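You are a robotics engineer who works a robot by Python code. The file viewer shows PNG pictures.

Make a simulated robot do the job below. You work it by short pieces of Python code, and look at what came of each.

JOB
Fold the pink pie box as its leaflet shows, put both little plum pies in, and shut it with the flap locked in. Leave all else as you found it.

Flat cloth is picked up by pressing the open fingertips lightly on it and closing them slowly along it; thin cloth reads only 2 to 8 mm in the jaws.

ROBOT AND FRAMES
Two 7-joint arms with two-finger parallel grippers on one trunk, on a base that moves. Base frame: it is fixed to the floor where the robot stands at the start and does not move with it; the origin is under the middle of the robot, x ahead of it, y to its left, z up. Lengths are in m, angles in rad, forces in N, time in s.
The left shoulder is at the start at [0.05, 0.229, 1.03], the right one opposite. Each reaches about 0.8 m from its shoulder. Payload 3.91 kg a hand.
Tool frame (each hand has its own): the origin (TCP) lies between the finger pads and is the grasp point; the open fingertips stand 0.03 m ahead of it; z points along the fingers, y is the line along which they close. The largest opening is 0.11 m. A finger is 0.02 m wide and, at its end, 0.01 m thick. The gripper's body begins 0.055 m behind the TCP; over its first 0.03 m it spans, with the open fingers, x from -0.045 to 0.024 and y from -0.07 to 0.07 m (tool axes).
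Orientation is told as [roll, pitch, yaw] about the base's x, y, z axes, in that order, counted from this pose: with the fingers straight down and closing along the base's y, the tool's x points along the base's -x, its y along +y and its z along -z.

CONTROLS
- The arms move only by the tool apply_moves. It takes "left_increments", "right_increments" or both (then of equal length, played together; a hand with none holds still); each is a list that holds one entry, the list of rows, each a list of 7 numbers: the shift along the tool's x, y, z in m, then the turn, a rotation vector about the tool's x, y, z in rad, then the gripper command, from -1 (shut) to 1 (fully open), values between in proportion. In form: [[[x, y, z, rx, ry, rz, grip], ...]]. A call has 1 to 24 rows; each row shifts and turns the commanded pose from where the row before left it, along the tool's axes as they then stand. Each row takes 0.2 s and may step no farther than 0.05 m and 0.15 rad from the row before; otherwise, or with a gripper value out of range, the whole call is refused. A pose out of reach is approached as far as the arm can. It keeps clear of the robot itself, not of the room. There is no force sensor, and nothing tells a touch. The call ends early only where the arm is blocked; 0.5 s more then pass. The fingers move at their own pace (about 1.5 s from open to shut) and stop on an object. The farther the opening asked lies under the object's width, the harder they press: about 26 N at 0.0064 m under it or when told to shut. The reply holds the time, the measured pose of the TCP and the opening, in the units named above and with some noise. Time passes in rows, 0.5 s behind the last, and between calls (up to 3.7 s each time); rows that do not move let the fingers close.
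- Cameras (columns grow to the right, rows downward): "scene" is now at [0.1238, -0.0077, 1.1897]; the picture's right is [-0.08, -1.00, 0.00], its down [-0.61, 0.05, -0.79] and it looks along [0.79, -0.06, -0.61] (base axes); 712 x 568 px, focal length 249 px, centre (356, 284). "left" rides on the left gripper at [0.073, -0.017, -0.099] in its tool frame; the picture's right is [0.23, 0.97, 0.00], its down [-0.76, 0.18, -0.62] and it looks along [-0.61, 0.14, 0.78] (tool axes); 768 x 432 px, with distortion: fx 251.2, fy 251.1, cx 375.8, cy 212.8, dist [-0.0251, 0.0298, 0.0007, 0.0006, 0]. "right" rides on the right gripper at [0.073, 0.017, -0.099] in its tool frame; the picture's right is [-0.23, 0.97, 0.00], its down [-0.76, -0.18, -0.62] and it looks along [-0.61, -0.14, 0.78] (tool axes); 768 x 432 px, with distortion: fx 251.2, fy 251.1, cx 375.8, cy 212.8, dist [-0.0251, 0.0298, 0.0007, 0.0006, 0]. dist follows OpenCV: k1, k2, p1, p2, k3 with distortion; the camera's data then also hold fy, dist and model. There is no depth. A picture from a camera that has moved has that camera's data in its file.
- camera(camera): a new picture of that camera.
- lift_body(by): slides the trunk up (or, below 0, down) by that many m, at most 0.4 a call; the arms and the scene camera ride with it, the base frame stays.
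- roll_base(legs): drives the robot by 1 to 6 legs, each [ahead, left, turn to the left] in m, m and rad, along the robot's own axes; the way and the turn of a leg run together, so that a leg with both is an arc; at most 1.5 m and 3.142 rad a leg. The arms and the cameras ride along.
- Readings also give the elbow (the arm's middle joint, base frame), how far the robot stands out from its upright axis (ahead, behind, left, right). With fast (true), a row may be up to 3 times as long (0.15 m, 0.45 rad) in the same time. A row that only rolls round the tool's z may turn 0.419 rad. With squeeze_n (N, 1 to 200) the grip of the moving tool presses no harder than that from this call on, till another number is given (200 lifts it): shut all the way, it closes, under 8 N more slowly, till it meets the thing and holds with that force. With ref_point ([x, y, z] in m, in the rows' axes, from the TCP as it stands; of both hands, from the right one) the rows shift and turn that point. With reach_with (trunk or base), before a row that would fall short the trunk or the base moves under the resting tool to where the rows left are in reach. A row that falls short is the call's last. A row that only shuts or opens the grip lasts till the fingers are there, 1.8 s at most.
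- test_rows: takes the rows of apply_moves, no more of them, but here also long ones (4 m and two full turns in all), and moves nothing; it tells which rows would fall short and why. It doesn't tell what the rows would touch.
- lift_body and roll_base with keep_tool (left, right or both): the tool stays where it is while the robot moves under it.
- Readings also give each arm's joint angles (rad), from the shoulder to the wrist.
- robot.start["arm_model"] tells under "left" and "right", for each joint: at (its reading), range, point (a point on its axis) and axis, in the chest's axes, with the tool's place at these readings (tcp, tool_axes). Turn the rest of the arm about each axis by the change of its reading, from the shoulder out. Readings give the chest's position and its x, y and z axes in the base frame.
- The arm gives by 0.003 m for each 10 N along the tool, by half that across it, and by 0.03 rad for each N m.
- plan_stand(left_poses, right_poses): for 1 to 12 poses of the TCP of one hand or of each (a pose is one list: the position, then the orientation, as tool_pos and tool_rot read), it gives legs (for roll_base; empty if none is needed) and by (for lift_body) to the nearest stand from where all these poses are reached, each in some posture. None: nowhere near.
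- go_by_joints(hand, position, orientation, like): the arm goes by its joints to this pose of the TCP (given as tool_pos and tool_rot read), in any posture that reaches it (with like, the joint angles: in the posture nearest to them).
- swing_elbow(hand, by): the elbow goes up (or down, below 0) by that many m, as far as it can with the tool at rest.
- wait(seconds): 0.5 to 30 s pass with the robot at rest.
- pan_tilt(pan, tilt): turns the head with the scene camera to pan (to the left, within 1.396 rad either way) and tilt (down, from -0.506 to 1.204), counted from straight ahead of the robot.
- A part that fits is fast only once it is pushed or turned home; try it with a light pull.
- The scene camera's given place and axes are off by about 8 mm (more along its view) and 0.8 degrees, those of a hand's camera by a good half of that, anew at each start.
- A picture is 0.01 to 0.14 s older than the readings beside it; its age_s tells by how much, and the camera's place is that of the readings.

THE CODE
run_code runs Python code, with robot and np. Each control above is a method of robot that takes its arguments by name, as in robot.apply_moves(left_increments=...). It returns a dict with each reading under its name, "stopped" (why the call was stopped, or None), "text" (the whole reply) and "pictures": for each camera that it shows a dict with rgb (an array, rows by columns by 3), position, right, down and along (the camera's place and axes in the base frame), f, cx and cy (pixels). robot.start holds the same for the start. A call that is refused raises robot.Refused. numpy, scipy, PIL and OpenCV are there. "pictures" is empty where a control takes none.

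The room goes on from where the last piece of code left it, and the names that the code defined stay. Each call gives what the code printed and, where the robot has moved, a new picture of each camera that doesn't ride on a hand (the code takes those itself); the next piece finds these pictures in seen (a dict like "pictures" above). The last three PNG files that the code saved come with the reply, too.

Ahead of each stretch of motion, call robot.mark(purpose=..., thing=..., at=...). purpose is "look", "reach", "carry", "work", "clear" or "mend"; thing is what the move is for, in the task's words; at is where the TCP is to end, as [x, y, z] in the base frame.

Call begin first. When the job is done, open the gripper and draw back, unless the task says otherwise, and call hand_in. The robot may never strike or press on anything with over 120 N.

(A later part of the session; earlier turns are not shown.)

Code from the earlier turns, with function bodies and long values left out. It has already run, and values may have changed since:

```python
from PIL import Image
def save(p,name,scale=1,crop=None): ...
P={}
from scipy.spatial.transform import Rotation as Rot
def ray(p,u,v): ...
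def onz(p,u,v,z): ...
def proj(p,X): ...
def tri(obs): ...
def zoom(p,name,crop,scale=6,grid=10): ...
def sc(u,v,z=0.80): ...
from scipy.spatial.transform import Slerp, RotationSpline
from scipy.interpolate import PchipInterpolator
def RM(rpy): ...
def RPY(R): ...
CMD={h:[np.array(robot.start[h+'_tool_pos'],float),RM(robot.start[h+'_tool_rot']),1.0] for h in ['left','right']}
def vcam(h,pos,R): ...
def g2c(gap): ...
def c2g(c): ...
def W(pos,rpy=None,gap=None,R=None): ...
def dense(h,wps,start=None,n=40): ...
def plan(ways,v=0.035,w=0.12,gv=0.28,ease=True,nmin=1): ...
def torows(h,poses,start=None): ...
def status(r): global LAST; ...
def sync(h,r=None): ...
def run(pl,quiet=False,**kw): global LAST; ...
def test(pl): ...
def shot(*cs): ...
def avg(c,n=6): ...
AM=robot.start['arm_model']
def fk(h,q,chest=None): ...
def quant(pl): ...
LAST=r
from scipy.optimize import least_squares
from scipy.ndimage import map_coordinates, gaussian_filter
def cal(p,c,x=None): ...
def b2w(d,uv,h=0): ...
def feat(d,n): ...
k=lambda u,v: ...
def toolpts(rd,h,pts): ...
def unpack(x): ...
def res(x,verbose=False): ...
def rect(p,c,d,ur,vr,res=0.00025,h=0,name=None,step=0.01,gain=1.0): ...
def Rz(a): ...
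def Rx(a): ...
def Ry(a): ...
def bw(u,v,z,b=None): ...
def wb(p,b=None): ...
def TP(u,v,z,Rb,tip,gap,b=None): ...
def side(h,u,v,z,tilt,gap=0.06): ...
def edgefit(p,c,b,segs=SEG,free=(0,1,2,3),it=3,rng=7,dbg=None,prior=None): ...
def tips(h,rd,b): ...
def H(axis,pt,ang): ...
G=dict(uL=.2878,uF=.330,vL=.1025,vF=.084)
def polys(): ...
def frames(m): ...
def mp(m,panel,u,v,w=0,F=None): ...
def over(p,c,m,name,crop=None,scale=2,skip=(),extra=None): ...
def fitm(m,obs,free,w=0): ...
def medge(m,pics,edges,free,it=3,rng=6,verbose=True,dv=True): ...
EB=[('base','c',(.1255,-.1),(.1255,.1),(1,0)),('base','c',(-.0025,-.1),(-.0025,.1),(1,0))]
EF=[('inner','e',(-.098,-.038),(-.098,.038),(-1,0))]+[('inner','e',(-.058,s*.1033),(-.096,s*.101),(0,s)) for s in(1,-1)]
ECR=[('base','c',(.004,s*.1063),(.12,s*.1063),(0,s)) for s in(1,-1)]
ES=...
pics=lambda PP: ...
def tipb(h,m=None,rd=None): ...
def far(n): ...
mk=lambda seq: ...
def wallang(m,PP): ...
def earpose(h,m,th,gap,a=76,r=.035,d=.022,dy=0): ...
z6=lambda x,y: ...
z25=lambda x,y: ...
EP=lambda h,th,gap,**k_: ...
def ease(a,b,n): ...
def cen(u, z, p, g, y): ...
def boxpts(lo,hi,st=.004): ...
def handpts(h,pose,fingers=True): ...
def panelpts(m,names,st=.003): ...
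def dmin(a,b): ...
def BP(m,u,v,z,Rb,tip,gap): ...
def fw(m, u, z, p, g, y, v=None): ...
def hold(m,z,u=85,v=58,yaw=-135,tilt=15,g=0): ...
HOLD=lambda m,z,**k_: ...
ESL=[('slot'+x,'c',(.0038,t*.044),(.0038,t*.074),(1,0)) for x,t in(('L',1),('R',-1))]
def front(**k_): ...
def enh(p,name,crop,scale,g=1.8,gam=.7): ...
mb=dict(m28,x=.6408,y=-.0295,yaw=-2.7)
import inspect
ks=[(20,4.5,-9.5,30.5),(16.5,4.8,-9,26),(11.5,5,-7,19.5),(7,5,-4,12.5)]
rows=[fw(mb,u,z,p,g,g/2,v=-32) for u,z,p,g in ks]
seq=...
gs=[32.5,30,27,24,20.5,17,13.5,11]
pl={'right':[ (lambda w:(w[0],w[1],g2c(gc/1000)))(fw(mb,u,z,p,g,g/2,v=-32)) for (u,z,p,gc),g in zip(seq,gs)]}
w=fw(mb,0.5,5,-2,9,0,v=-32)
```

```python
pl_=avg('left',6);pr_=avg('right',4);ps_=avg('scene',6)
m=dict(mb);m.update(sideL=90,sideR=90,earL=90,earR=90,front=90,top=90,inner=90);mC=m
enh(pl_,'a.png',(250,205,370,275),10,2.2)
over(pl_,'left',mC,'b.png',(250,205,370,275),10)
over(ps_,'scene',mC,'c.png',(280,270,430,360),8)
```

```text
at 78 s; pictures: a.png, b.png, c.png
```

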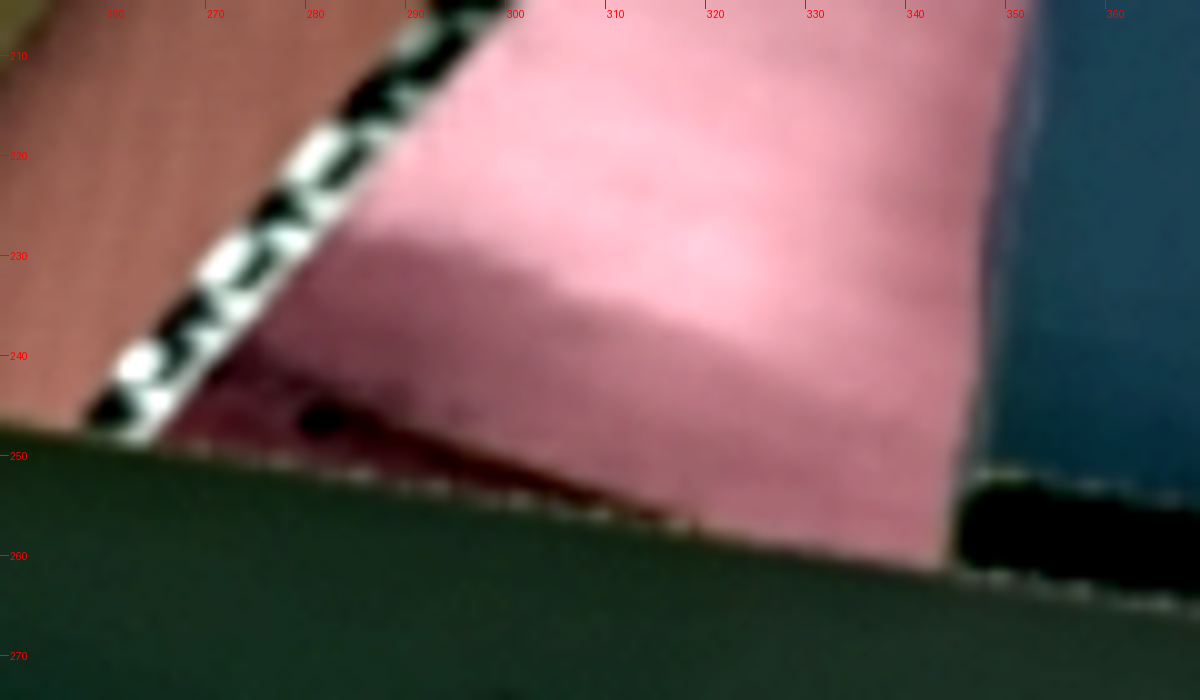

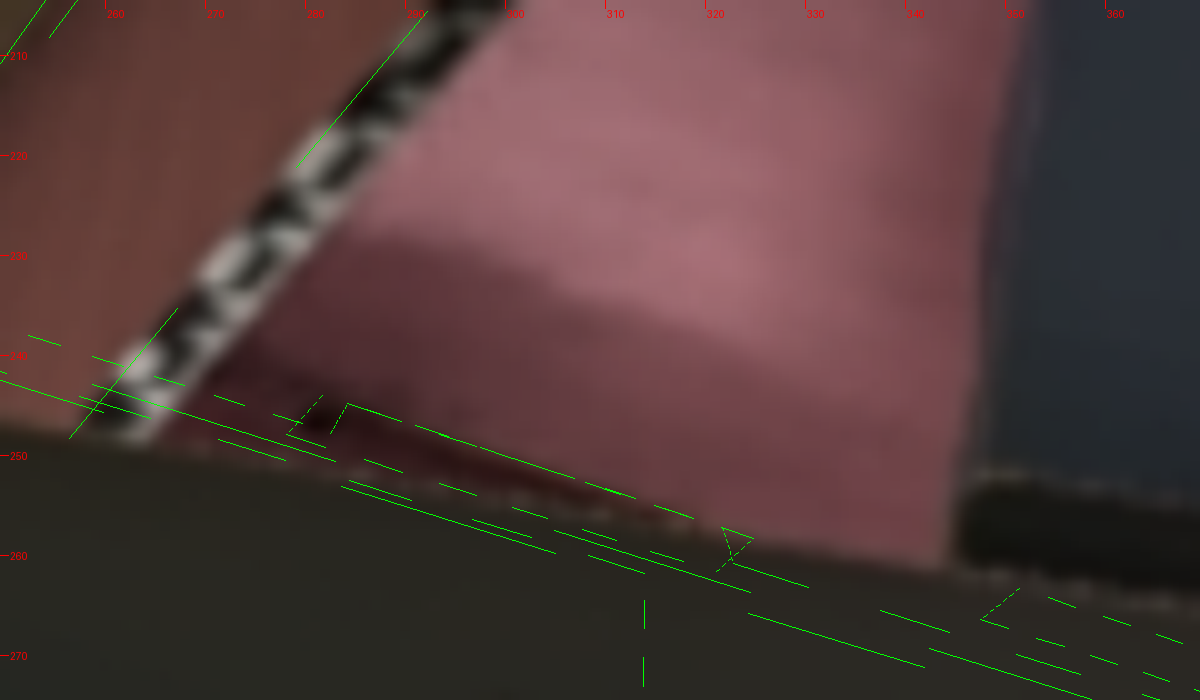

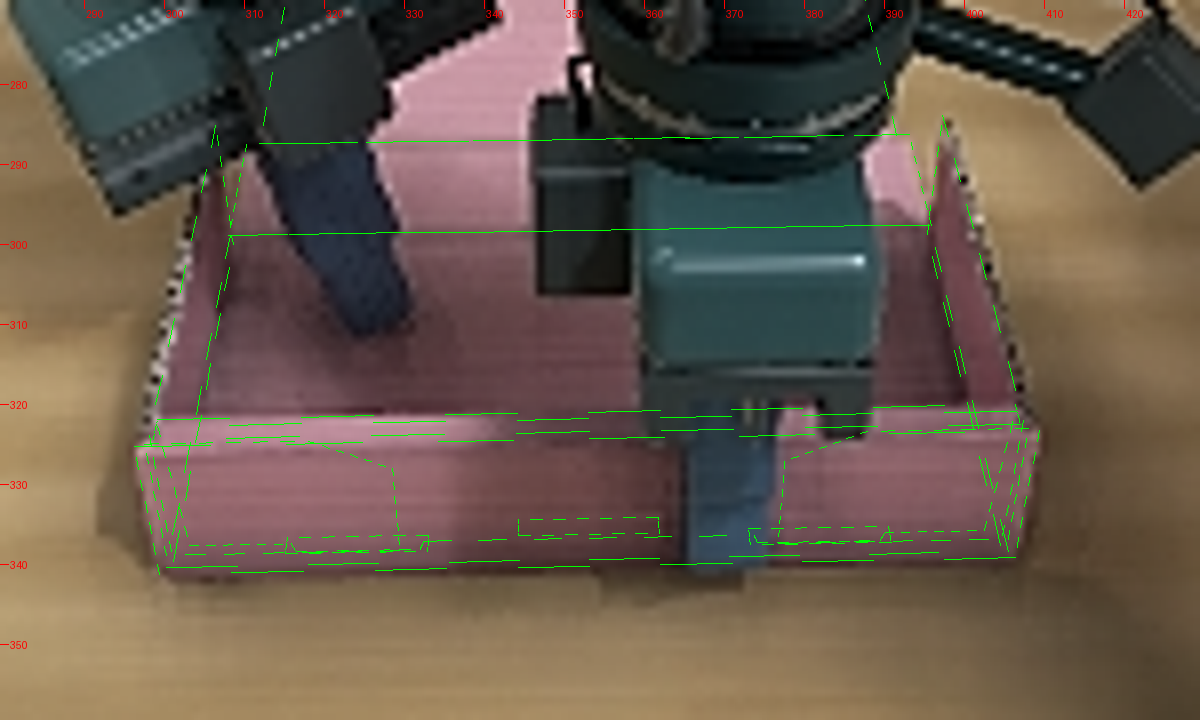

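```python
d=np.radians
Rb=Rx(d(-16))@Ry(d(10))@RM([0,0,np.pi+d(8)]);print('tool z',Rb[:,2].round(3),'tool y',Rb[:,1].round(3),'tool x',Rb[:,0].round(3), 'now z',CMD['left'][1][:,2].round(3))
mW=dict(mC);mW['x']-=0.0012
def lp(u,v,z,f=1.):
    R0=frames(mW)['base'][:3,:3].T@CMD['left'][1]
    R=Slerp([0,1],Rot.from_matrix([R0,Rb]))(f).as_matrix()
    w=BP(mW,u,v,z,R,[0,-7,30],0);return (w[0],w[1],-1.)
wp=[lp(84,68,30,.25),lp(50,70,62,.7),lp(12,70,62,1),lp(4,70,52,1)]
pl=plan({'left':wp},v=0.022,w=0.08)
pl['left']+=[lp(4,70,z) for z in (47,42.5,38.5,36.5,36.5)]
rp=(np.array(LAST['right_tool_pos']),RM(LAST['right_tool_rot']),g2c(.0086));RP=handpts('right',rp)
print([dmin(handpts('left',p),RP) for p in pl['left']])
print([dmin(handpts('left',p),panelpts(mW,['sideL','top','inner'])) for p in pl['left']])
r=test(pl)
```

```text
tool z [-0.174 -0.271 -0.947] tool y [ 0.137 -0.959  0.25 ] tool x [ 0.975  0.086 -0.204] now z [-0.015 -0.207 -0.978]
[30, 27, 21, 17, 18, 6, 3, 3, 3, 2, 2, 2, 2]
[17, 21, 24, 32, 34, 22, 15, 5, 1, 0, 1, 0, 0]
13 rows; every row is in reach
at 78 s; pictures: scene
```

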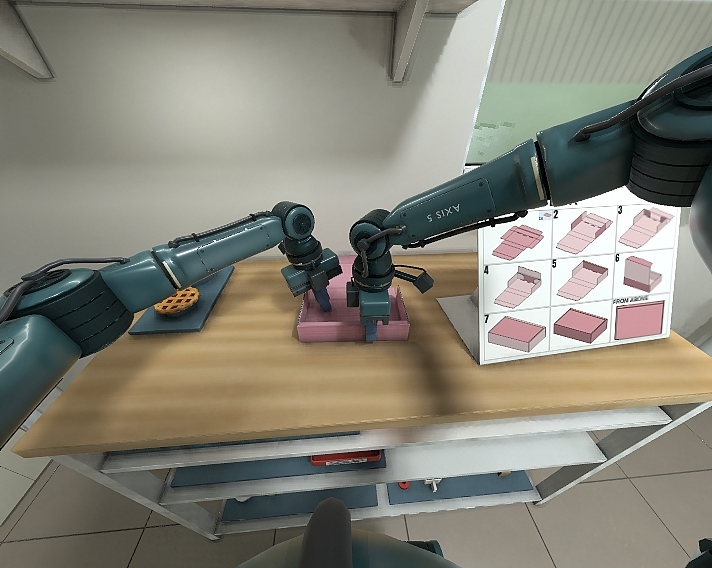

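```python
for tl,vv,yw in [(25,78,8),(28,78,8),(28,78,25),(22,78,30),(30,75,20)]:
    Rb=Rx(d(-tl))@Ry(d(9))@RM([0,0,np.pi+d(yw)])
    wp=[lp(84,70,30,.25),lp(50,vv,62,.7),lp(12,vv,62,1),lp(4,vv,52,1)]
    pl=plan({'left':wp},v=0.025,w=0.09)
    pl['left']+=[lp(4,vv,z) for z in (47,42.5,38.5,36.5,36.5)]
    print(tl,vv,yw,[dmin(handpts('left',p),RP) for p in pl['left']],[dmin(handpts('left',p),panelpts(mW,['sideL'])) for p in pl['left']])
```

```text
25 78 8 [30, 28, 28, 35, 26, 24, 28, 28, 26, 25, 25, 25] [17, 19, 23, 27, 28, 28, 22, 18, 15, 12, 12, 12]
28 78 8 [30, 29, 29, 36, 34, 29, 29, 33, 34, 32, 31, 31, 31] [16, 18, 20, 26, 27, 28, 28, 21, 17, 14, 12, 11, 11]
28 78 25 [32, 34, 35, 41, 38, 33, 33, 31, 30, 29, 29, 29] [16, 18, 22, 26, 25, 26, 19, 15, 12, 9, 8, 8]
22 78 30 [32, 34, 33, 34, 36, 29, 24, 22, 21, 21, 21, 21] [17, 18, 23, 25, 25, 25, 21, 17, 14, 11, 10, 10]
30 75 20 [31, 33, 33, 41, 35, 31, 35, 33, 31, 30, 30, 30] [16, 18, 22, 29, 29, 29, 21, 17, 14, 12, 11, 11]
at 78 s; pictures: none, as the robot has not moved
```

```python
tl,vv,yw=25,76,15
Rb=Rx(d(-tl))@Ry(d(9))@RM([0,0,np.pi+d(yw)])
wp=[lp(84,69,30,.25),lp(50,vv,62,.7),lp(12,vv,61,1),lp(4.5,vv,52,1)]
pl=plan({'left':wp},v=0.025,w=0.09)
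pl['left']+=[lp(4.5,vv,z) for z in (47,42.5,39,37,37)]
print([dmin(handpts('left',p),RP) for p in pl['left']])
r=test(pl)
if 'short' not in r['text']:
    robot.mark(purpose='work',thing='top of the inner wall of the pie box',at=[float(x) for x in pl['left'][-1][0]])
    r=run(pl); print(tipb('right',mW),tipb('left',mW))
    pl2_=avg('left',5);pr2_=avg('right',3);ps2_=avg('scene',4)
    zoom(ps2_,'s.png',(270,240,450,375),6)
    Image.fromarray(np.asarray(pl2_['rgb'])).resize((1536,864),Image.BICUBIC).save('l.png')
    Image.fromarray(np.asarray(pr2_['rgb'])).resize((1536,864),Image.BICUBIC).save('r.png')
```

```text
[30, 30, 28, 35, 27, 23, 26, 24, 23, 22, 21, 21]
12 rows; every row is in reach
left pos [0.6519 0.0522 0.8782] rot [0.4, -0.245, -3.01] gap 0.0 err mm [-2.5  0.  10.9] rot err [-0.006 -0.005  0.003] 
   q [1.389, 0.517, -1.262, 1.529, 1.789, -1.517, -1.957] elbow [0.5068, 0.3624, 0.9891]
right pos [ 0.6389 -0.0614  0.8421] rot [0.025, 0.004, 1.529] gap 0.0087 err mm [-1.9  0.1  6.3] rot err [-0.004 -0.01   0.005] 
   q [2.112, 0.197, -2.313, 1.613, -0.941, 1.033, 2.628] elbow [0.4963, -0.2763, 1.1793]
chest [0.1764, 0.0002, 1.0315] base [0.1802, -0.0022, -0.001] stopped None t 80.5
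[[4.4, -32.0, 11.2], [-4.3, -32.0, 11.4]] [[3.9, 69.5, 50.6], [3.9, 69.5, 50.6]]
at 81 s; pictures: scene, s.png, l.png, r.png
```

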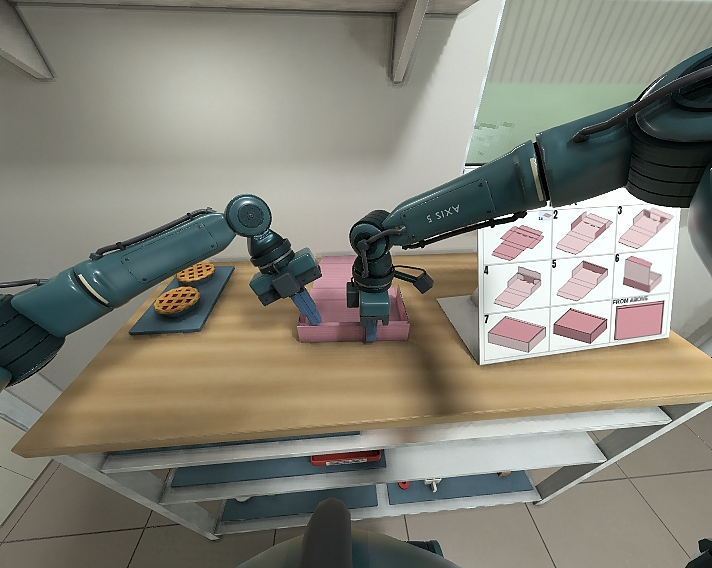

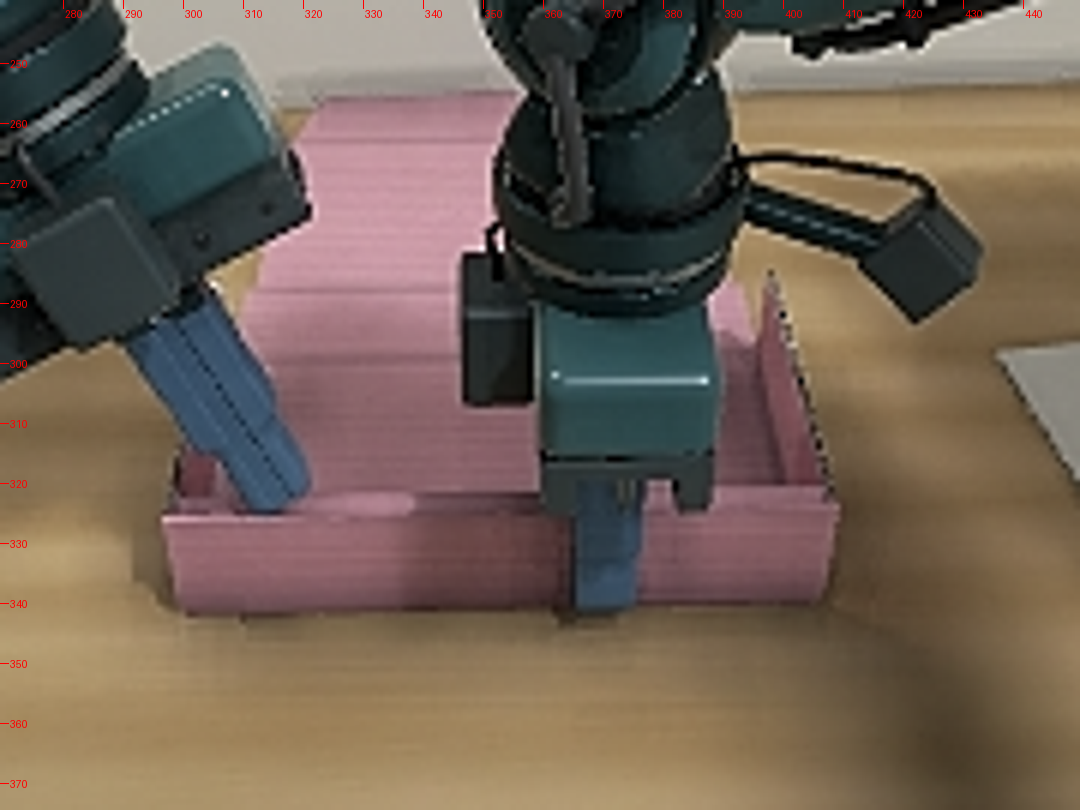

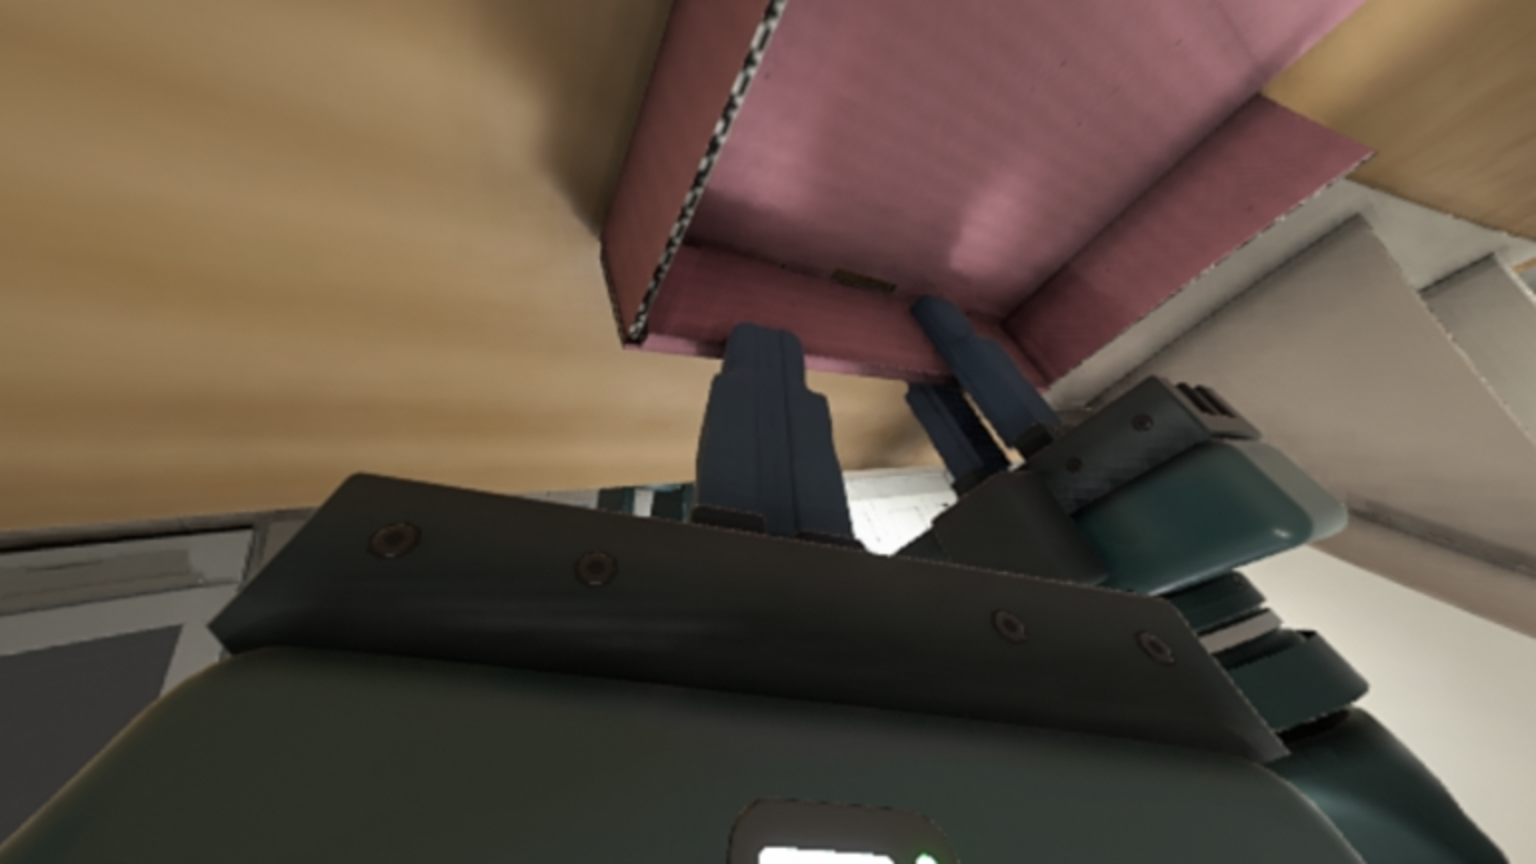

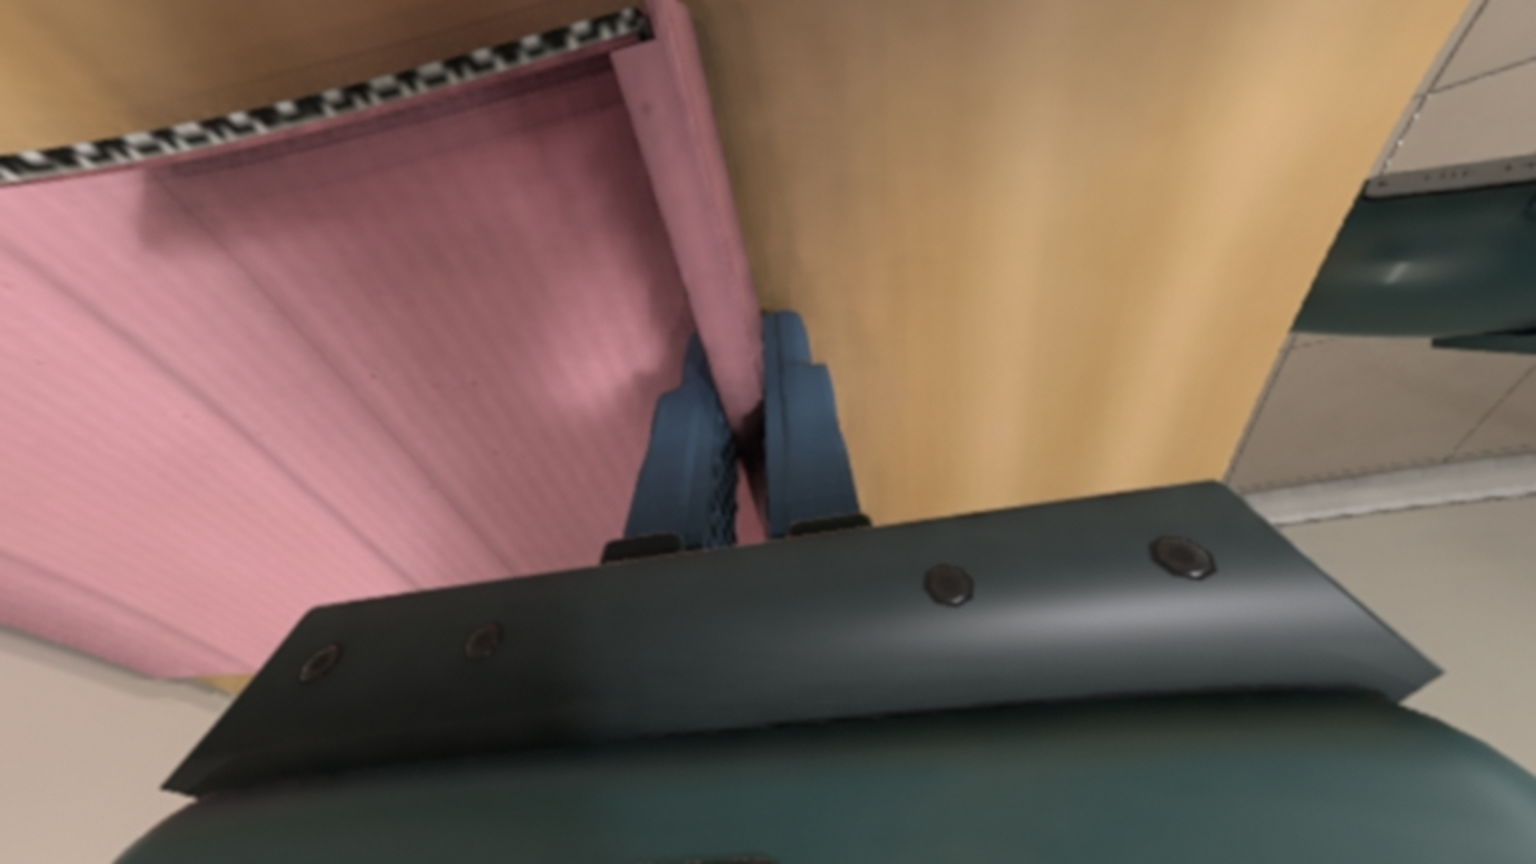

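```python
enh(pl2_,'a.png',(310,100,530,200),6.5,2.2)
over(pl2_,'left',mW,'b.png',(290,20,700,220),3.6)
zoom(ps2_,'c.png',(120,245,250,345),10)
print(EB,EF,ESL,ES,ECR)
```

```text
[('base', 'c', (0.1255, -0.1), (0.1255, 0.1), (1, 0)), ('base', 'c', (-0.0025, -0.1), (-0.0025, 0.1), (1, 0))] [('inner', 'e', (-0.098, -0.038), (-0.098, 0.038), (-1, 0)), ('inner', 'e', (-0.058, 0.1033), (-0.096, 0.101), (0, 1)), ('inner', 'e', (-0.058, -0.1033), (-0.096, -0.101), (0, -1))] [('slotL', 'c', (0.0038, 0.044), (0.0038, 0.074), (1, 0)), ('slotR', 'c', (0.0038, -0.044), (0.0038, -0.074), (1, 0))] [('sideL', 'e', (0.004, 0.1517), (0.12, 0.1517), (0, 1)), ('sideL', 'e', (0.1226, 0.11), (0.1226, 0.149), (1, 0)), ('sideR', 'e', (0.004, -0.1517), (0.12, -0.1517), (0, -1)), ('sideR', 'e', (0.1226, -0.11), (0.1226, -0.149), (1, 0))] [('base', 'c', (0.004, 0.1063), (0.12, 0.1063), (0, 1)), ('base', 'c', (0.004, -0.1063), (0.12, -0.1063), (0, -1))]
at 81 s; pictures: a.png, b.png, c.png
```

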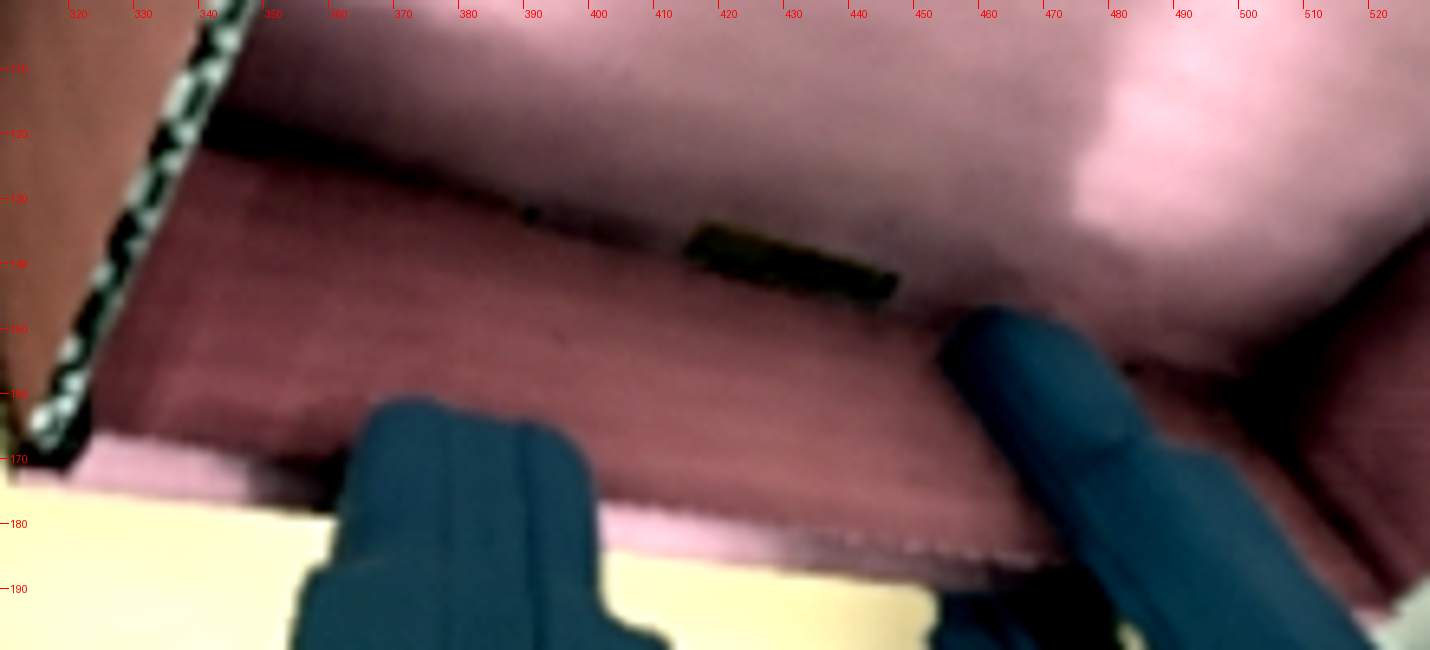

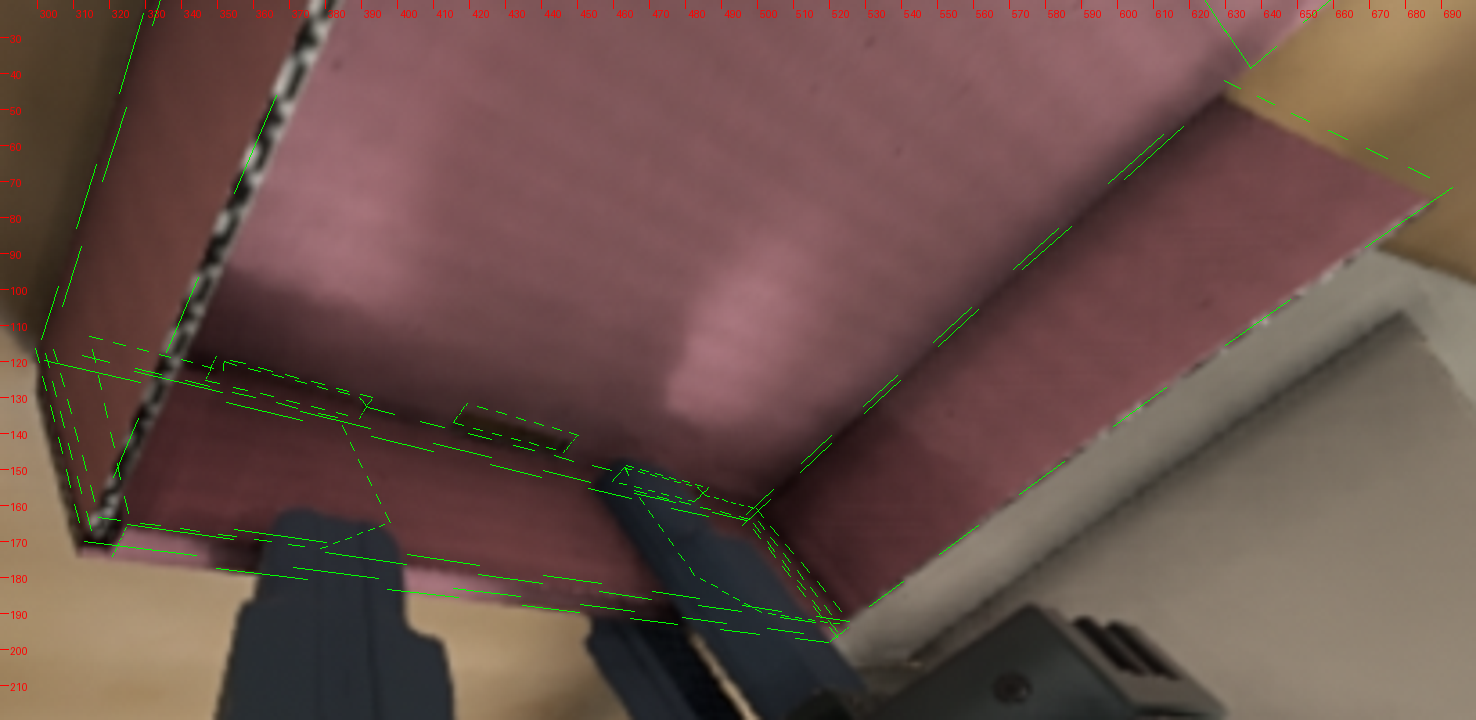

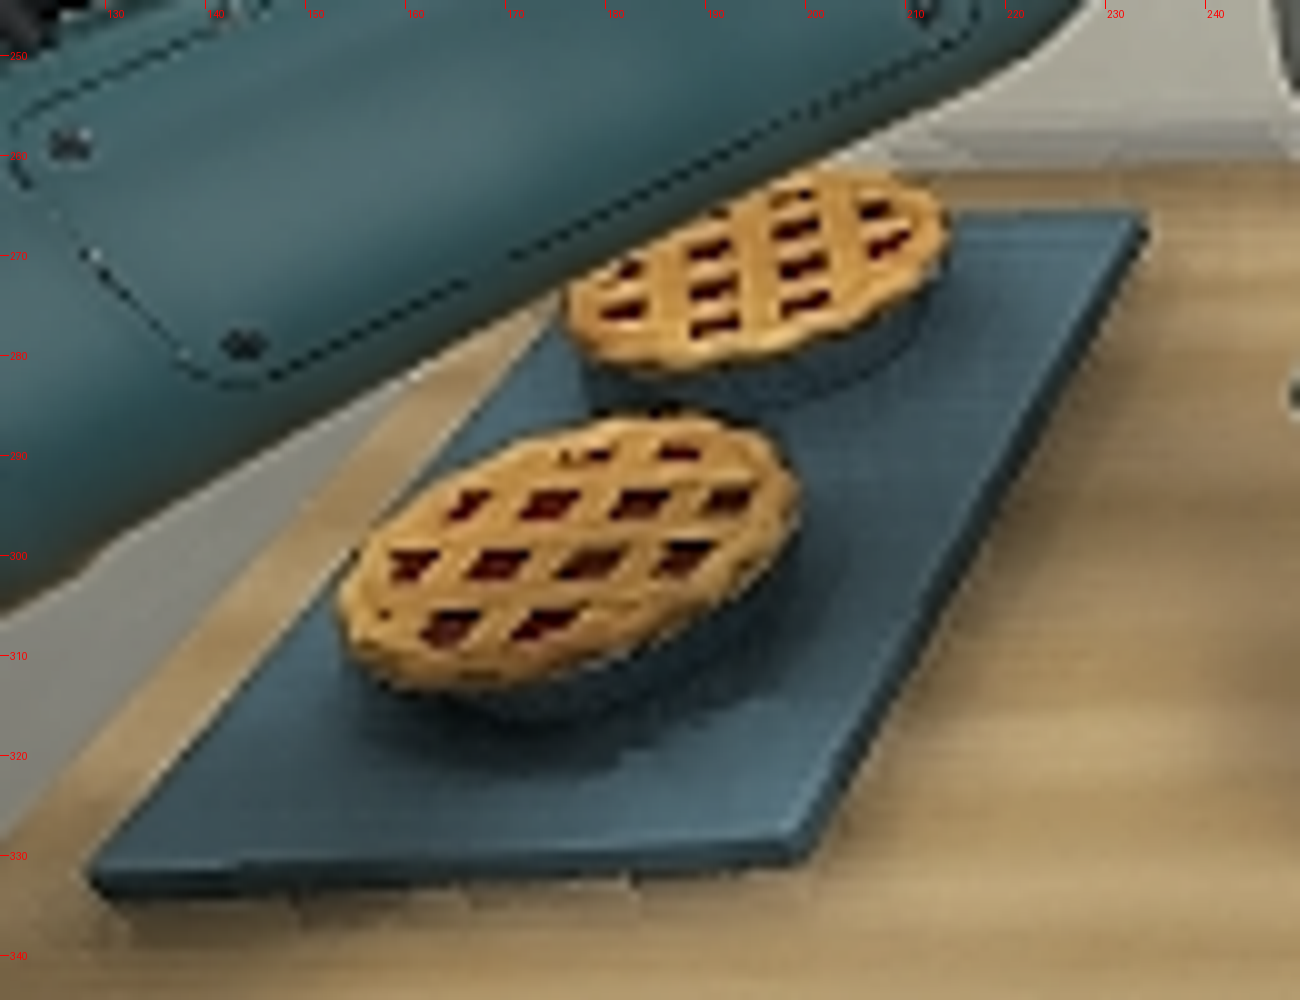

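```python
for h in AM:
    print(h,np.round(AM[h]['range'],3).tolist()); print(' axis',np.round(AM[h]['axis'],2).tolist()); print(' at',AM[h]['at']); print(' pt',np.round(AM[h]['point'],3).tolist())
p,R,pts=fk('left',LAST['left_joint angles']);print(p,RPY(R),pts.round(3))
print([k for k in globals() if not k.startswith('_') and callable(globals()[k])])
# table front edge from the scene picture
q=cal(ps2_,'scene');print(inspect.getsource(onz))
zoom(ps2_,'a.png',(0,380,360,480),4);zoom(ps2_,'b.png',(350,360,712,460),4)
```

```text
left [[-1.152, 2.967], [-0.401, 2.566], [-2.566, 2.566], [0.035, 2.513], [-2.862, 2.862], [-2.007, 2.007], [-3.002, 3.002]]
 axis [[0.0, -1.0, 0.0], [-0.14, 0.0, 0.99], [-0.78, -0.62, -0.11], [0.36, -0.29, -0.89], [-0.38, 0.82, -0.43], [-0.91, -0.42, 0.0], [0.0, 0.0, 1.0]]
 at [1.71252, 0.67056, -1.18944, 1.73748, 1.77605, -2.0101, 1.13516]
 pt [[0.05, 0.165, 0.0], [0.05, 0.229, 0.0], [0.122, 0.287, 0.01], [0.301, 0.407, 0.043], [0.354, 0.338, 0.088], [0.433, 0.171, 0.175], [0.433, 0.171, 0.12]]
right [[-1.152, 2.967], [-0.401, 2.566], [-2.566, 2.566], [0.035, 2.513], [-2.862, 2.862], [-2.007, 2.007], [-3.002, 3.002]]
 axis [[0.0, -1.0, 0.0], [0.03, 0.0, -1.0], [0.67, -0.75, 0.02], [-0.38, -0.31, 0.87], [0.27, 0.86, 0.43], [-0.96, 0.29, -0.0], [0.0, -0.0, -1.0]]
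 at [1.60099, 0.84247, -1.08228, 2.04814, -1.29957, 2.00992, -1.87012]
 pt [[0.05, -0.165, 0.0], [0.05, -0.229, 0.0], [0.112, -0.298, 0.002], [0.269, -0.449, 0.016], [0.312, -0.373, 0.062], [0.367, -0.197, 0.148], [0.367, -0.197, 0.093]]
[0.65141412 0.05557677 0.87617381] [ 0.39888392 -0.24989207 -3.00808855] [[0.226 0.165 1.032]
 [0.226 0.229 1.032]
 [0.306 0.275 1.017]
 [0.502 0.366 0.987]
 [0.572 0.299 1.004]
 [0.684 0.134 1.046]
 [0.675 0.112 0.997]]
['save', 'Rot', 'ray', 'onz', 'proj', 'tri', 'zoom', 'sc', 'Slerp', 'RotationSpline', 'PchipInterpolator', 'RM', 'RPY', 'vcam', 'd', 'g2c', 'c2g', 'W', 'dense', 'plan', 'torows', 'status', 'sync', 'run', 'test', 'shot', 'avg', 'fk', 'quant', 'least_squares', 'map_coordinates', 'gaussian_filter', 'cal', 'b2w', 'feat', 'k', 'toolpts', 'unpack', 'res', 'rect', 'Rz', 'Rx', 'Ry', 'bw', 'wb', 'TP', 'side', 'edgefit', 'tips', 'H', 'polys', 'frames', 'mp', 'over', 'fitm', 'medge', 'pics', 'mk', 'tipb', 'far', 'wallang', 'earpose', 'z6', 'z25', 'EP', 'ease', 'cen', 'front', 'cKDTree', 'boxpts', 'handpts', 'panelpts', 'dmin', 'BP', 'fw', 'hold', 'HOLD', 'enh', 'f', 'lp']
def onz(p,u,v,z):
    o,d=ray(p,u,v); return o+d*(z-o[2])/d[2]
at 81 s; pictures: a.png, b.png
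```

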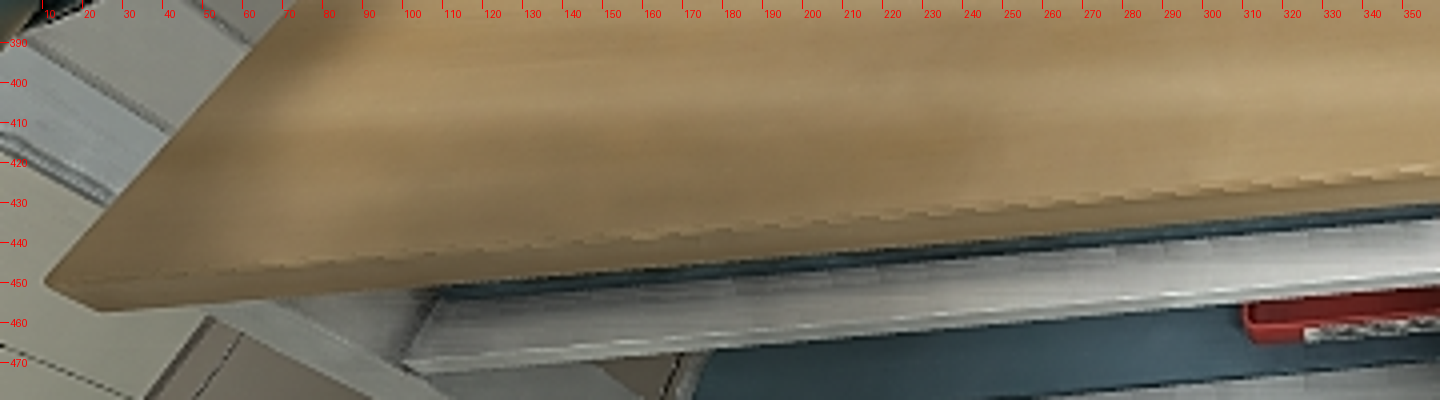

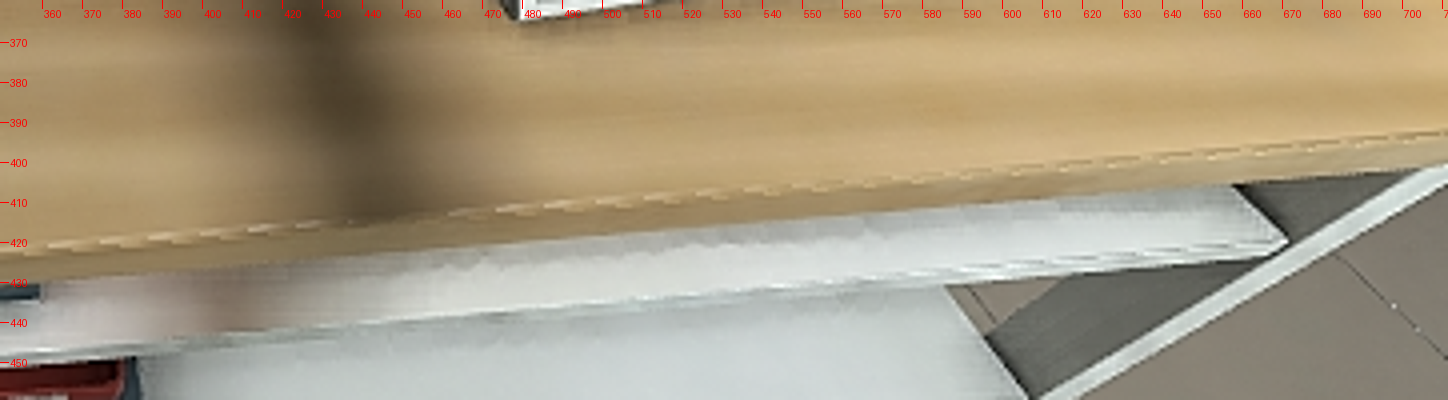

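```python
q=cal(ps2_,'scene')
print([onz(q,u,v,.7997)[:2].round(4).tolist() for u,v in [(11,450),(100,443),(200,435),(300,427),(400,418),(500,410),(600,401),(700,393)]])
# fast FK/IK
def mkarm(h):
    m=AM[h];A=np.array(m['axis'],float);A/=np.linalg.norm(A,axis=1)[:,None];Pp=np.array(m['point'],float);at=np.array(m['at']);tcp=np.array(m['tcp']);R0=np.array(m['tool_axes']).T
    K=[np.array([[0,-a[2],a[1]],[a[2],0,-a[0]],[-a[1],a[0],0]]) for a in A]
    def f(q):
        R=np.eye(3);t=np.zeros(3);pts=[];ax=[]
        for i in range(7):
            pts.append(R@Pp[i]+t);ax.append(R@A[i]);a=q[i]-at[i];Ri=np.eye(3)+np.sin(a)*K[i]+(1-np.cos(a))*K[i]@K[i];t=t+R@(Pp[i]-Ri@Pp[i]);R=R@Ri
        p=R@tcp+t;pts=np.array(pts);ax=np.array(ax);J=np.vstack([np.cross(ax,p-pts).T,ax.T]);return p,R@R0,J,pts
    return f
ARM={h:mkarm(h) for h in AM};LIM=np.array(AM['left']['range'])
def ik(h,p,R,q0,chest,it=60,pull=.03):
    q=np.array(q0,float);mid=LIM.mean(1);half=np.ptp(LIM,axis=1)/2
    for k in range(it):
        pp,RR,J,pts=ARM[h](q);e=np.r_[p-chest-pp,Rot.from_matrix(R@RR.T).as_rotvec()];Wt=np.r_[1,1,1,.25,.25,.25]
        Jw=J*Wt[:,None];Ji=Jw.T@np.linalg.inv(Jw@Jw.T+1e-5*np.eye(6));dq=Ji@(e*Wt)
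        if k<it-8: dq+=(np.eye(7)-Ji@Jw)@(-pull*((q-mid)/half)**5*3)
        q=np.clip(q+dq*min(1,.3/max(abs(dq).max(),1e-9)),LIM[:,0],LIM[:,1])
    return q,np.linalg.norm(e[:3]),np.linalg.norm(e[3:]),pts+chest
mT=dict(mC);mT.update(x=.53,y=-.05,yaw=90)
def FP(m,b,l,f,c=28,vt=68,sg=1,gap=0,extra=0):
    """left hand pinching the flap from the +v side; sg=+1: tool x toward the flap's tip"""
    mm=dict(m);mm.update(back=b,lid=l,flap=f);T=frames(mm)['flap'];z=-T[:3,1];x=sg*T[:3,0];R=np.c_[x,np.cross(z,x),z]@Rz(d(extra))
    tip=(T@[G['uL']+c/1000,vt/1000,0,1])[:3];return (tip-.03*z,R,g2c(gap/1000))
KS=np.array([(0,0,0),(3,22,30),(10,35,80),(22,42,130),(45,48,125),(70,55,110),(84,66,103),(87,76,100)],float)
KD=PchipInterpolator(np.arange(len(KS)),KS)(np.linspace(0,len(KS)-1,29))
rng_=np.random.default_rng(0)
for ch in ([-.02,0,1.03],[-.02,-.08,1.03],[-.02,0,1.13]):
  ch=np.array(ch)
  for sg in (1,-1):
    p,R,_=FP(mT,0,0,0,sg=sg);sols=[]
    for t in range(14):
        q0=np.array([.2,.3,-.3,1.7,0,0,0])+rng_.uniform(-1,1,7)*[.3,.2,.5,.2,2.5,1,2.8]
        qq,e1,e2,pts=ik('left',p,R,q0,ch)
        if e1<1e-3 and e2<.01 and not any(abs(qq-s)[4:].max()<1.2 for s in sols): sols.append(qq)
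    for s in sols:
        qq=s;E=0;Q=[s]
        for k in KD[1:]:
            p_,R_,_=FP(mT,*k,sg=sg);qq,e1,e2,pts=ik('left',p_,R_,qq,ch,it=14);E=max(E,e1*100+e2);Q.append(qq)
        Q=np.array(Q);print(ch,sg,'start',s.round(2),'end',qq.round(2),'err',round(E,3),'maxstep',abs(np.diff(Q,axis=0)).max().round(2),'elb',pts[3].round(2))
```

```text
[[0.478, 0.4593], [0.4782, 0.3425], [0.4786, 0.2053], [0.479, 0.0611], [0.4809, -0.0911], [0.4814, -0.2517], [0.4835, -0.4227], [0.4841, -0.6026]]
[-0.02  0.    1.03] 1 start [-0.33  0.4  -0.09  2.19  2.53  0.38  2.5 ] end [ 0.35  0.05 -1.11  1.91  2.09  1.28 -1.91] err 0.0 maxstep 0.35 elb [0.15 0.23 0.74]
[-0.02  0.    1.03] 1 start [-0.33  0.12  0.07  2.19  0.1  -0.3  -1.53] end [ 2.08 -0.4  -2.57  1.92  0.75 -1.7  -3.  ] err 7.294 maxstep 0.54 elb [0.28 0.1  1.15]
[-0.02  0.    1.03] 1 start [-0.28 -0.2   0.25  2.19 -2.4   0.44  0.75] end [-1.15 -0.4  -0.94  2.34 -2.86  0.5  -3.  ] err 26.192 maxstep 0.42 elb [-0.22  0.09  0.91]
[-0.02  0.    1.03] 1 start [-0.29  0.62 -0.23  2.19 -0.85 -0.53 -0.25] end [ 2.08 -0.4  -2.57  1.92  0.75 -1.7  -3.  ] err 7.294 maxstep 0.48 elb [0.28 0.1  1.15]
[-0.02  0.    1.03] 1 start [ 0.41  1.16 -1.18  2.19  2.21  1.09 -2.8 ] end [ 2.97 -0.4  -2.57  2.01  2.23  0.14 -3.  ] err 30.966 maxstep 0.66 elb [0.1 0.1 1.3]
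[-0.02  0.    1.03] -1 start [-0.27  0.67 -0.27  2.19  2.27  0.57 -0.19] end [ 1.97 -0.21 -2.36  2.2   2.86  1.81 -3.  ] err 15.227 maxstep 0.48 elb [0.31 0.15 1.13]
[-0.02  0.    1.03] -1 start [ 0.32  1.14 -1.08  2.19 -0.94 -1.06 -2.82] end [ 2.97 -0.4  -2.57  2.01 -0.92 -0.14 -3.  ] err 23.476 maxstep 0.68 elb [0.1 0.1 1.3]
[-0.02  0.    1.03] -1 start [-0.33  0.1   0.08  2.19  0.14 -0.3   1.55] end [ 0.49  0.1  -1.23  1.91 -0.97 -1.41 -1.82] err 0.0 maxstep 0.3 elb [0.18 0.24 0.76]
[-0.02  0.    1.03] -1 start [-0.3  -0.09  0.19  2.19 -2.55  0.37 -2.16] end [ 2.08 -0.4  -2.57  1.92 -2.4   1.7  -3.  ] err 16.088 maxstep 0.81 elb [0.28 0.1  1.15]
[-0.02 -0.08  1.03] 1 start [-0.41  0.9  -0.09  2.12 -1.   -0.48  0.2 ] end [ 2.09 -0.4  -2.57  2.12  0.61 -1.74 -3.  ] err 3.226 maxstep 0.52 elb [0.28 0.02 1.16]
[-0.02 -0.08  1.03] 1 start [-0.28  0.09  0.36  2.12 -2.21  0.41  0.87] end [-0.48 -0.4  -0.41  2.23 -2.86  0.44 -3.  ] err 7.79 maxstep 0.46 elb [-0.08  0.02  0.77]
[-0.02 -0.08  1.03] 1 start [-0.37  0.38  0.2   2.12  0.25 -0.21 -1.39] end [ 2.09 -0.4  -2.57  2.12  0.61 -1.74 -3.  ] err 3.226 maxstep 0.55 elb [0.28 0.02 1.16]
[-0.02 -0.08  1.03] 1 start [-0.4   0.57  0.1   2.12  2.62  0.24  2.65] end [ 0.36  0.32 -1.08  2.12  2.21  1.28 -1.86] err 0.0 maxstep 0.37 elb [0.15 0.23 0.75]
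[-0.02 -0.08  1.03] 1 start [-0.1   1.29 -0.62  2.12  2.09  0.85 -2.59] end [-1.15  2.57  0.9   2.32  2.86  2.01 -0.84] err 27.19 maxstep 3.02 elb [0.28 0.3  1.13]
[-0.02 -0.08  1.03] -1 start [-0.34  0.25  0.27  2.12  0.68 -0.28  1.24] end [ 0.45  0.36 -1.16  2.12 -0.9  -1.35 -1.8 ] err 0.0 maxstep 0.24 elb [0.17 0.24 0.77]
[-0.02 -0.08  1.03] -1 start [-0.16  1.25 -0.53  2.12  2.08  0.82  0.53] end [ 1.99 -0.1  -2.53  2.3   2.86  1.86 -3.  ] err 12.417 maxstep 0.5 elb [0.32 0.11 1.14]
[-0.02 -0.08  1.03] -1 start [-0.32  0.19  0.31  2.12 -2.33  0.32 -2.08] end [ 2.09 -0.4  -2.57  2.12 -2.53  1.74 -3.  ] err 15.963 maxstep 0.71 elb [0.28 0.02 1.16]
[-0.02  0.    1.13] 1 start [-0.35  0.09  0.05  1.88 -0.35  0.05 -1.12] end [ 1.65 -0.4  -2.57  1.65  0.56 -1.81 -3.  ] err 3.458 maxstep 0.52 elb [0.31 0.1  1.14]
[-0.02  0.    1.13] 1 start [-0.35  0.19 -0.03  1.88 -1.99 -0.1   0.59] end [-0.46 -0.4  -0.24  1.74 -2.86 -0.14 -3.  ] err 12.346 maxstep 0.38 elb [-0.08  0.1   0.87]
[-0.02  0.    1.13] 1 start [ 0.08  0.91 -0.93  1.88  1.87  0.93 -2.65] end [ 2.97 -0.4  -2.57  2.03  2.49  0.26 -3.  ] err 33.957 maxstep 0.7 elb [0.1 0.1 1.4]
[-0.02  0.    1.13] -1 start [-0.35  0.16 -0.01  1.88  0.97  0.07  0.76] end [ 0.23  0.07 -1.11  1.67 -1.27 -1.13 -1.6 ] err 0.0 maxstep 0.2 elb [0.11 0.23 0.83]
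[-0.02  0.    1.13] -1 start [-0.35  0.16 -0.01  1.87 -2.18 -0.07 -2.38] end [ 1.65 -0.4  -2.57  1.65 -2.58  1.81 -3.  ] err 20.968 maxstep 1.01 elb [0.31 0.1  1.14]
at 81 s; pictures: none, as the robot has not moved
```

```python
def piemask(p):
    a=np.asarray(p['rgb']).astype(float);return a
def rim(p,cam,c0,z,r0=.044,rr=.012,angs=None):
    """outline points of a pie: orange -> blue/dark transition along rays on the plane z"""
    q=cal(p,cam);a=np.asarray(p['rgb']).astype(float);S=gaussian_filter((a[...,0]-a[...,2])/(a.sum(2)+40),.5);out=[]
    for t in (np.radians(np.arange(0,360,6)) if angs is None else angs):
        rs=np.arange(r0-rr,r0+rr,.0002);X=np.c_[c0[0]+rs*np.cos(t),c0[1]+rs*np.sin(t),np.full(len(rs),z)];uv=proj(q,X)
        if (uv<2).any() or (uv[:,0]>a.shape[1]-3).any() or (uv[:,1]>a.shape[0]-3).any(): continue
        v=map_coordinates(S,uv.T[::-1],order=1);hi=v.max();k=np.argmax(v)
        if hi<.12 or v[-1]>.04: continue
        j=len(v)-1-np.argmax(v[::-1]>(hi*.45+v[-1]*.55));out.append(uv[j])
    return np.array(out)
def fitpie(views,c0,z0,r0=.044,fixz=False):
    x=np.array([*c0,z0,r0])
    for it in range(3):
        O=[(cal(p,c),rim(p,c,x[:2],x[2],x[3])) for p,c in views]
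        def f(y):
            return np.r_[np.concatenate([[ (np.linalg.norm(onz(q,*uv,y[2])[:2]-y[:2])-y[3])*1000 for uv in o] for q,o in O if len(o)]),(y[2]-z0)*(1e6 if fixz else 100)]
        s=least_squares(f,x,loss='cauchy',f_scale=1,x_scale=.001);x=s.x
    print('pie',x.round(4),[len(o) for q,o in O],'med',np.median(abs(s.fun)).round(2));return x,O
st=robot.start['pictures']['scene']
for z in (.83,.84):
    fitpie([(ps2_,'scene')],(.766,.357),z,fixz=True);fitpie([(ps2_,'scene')],(.879,.363),z,fixz=True)
pA,_=fitpie([(ps2_,'scene'),(st,'scene')],(.766,.357),.835);pB,_=fitpie([(ps2_,'scene'),(st,'scene')],(.879,.363),.835)
q=cal(ps2_,'scene');print('tray',[onz(q,u,v,.7997)[:2].round(4).tolist() for u,v in [(200.5,330.8),(130.5,334.3),(234.5,268.5)]],[onz(q,u,v,.806)[:2].round(4).tolist() for u,v in [(198.5,328.3),(128.3,332),(233,265.8)]])
for pit in (15,20,25,30):
    pl={'left':[(np.array([.8,.36,.92]),Ry(-d(pit))@RM([0,0,np.pi]),1.),(np.array([pB[0]-.005,pB[1],.835]),Ry(-d(pit))@RM([0,0,np.pi]),1.)]};print(pit,pl['left'][0][1][:,2].round(2));r=test(pl)
```

```text
pie [0.7599 0.3598 0.83   0.0483] [47] med 1.57
pie [0.8688 0.3633 0.83   0.0461] [44] med 1.05
pie [0.7473 0.3503 0.84   0.0469] [46] med 1.5
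pie [0.8552 0.3547 0.84   0.0466] [46] med 1.12
pie [0.7538 0.3541 0.8353 0.048 ] [45, 42] med 1.41
pie [0.8633 0.3597 0.8344 0.0465] [47, 33] med 0.92
tray [[0.6868, 0.2894], [0.6872, 0.4294], [0.9241, 0.2921]] [[0.6882, 0.2917], [0.6879, 0.4308], [0.9288, 0.2959]]
15 [ 0.26  0.   -0.97]
2 rows; left hand would fall short: row 2 (row 2: joint 7 at its end (1 is at the shoulder); short by 0.011 m and 0.0 rad; another posture of the arm reaches the last pose; with reach_with the robot looks for a place from which the rows are in reach)
20 [ 0.34  0.   -0.94]
2 rows; every row is in reach
25 [ 0.42  0.   -0.91]
2 rows; every row is in reach
30 [ 0.5   0.   -0.87]
2 rows; every row is in reach
at 81 s; pictures: scene
```

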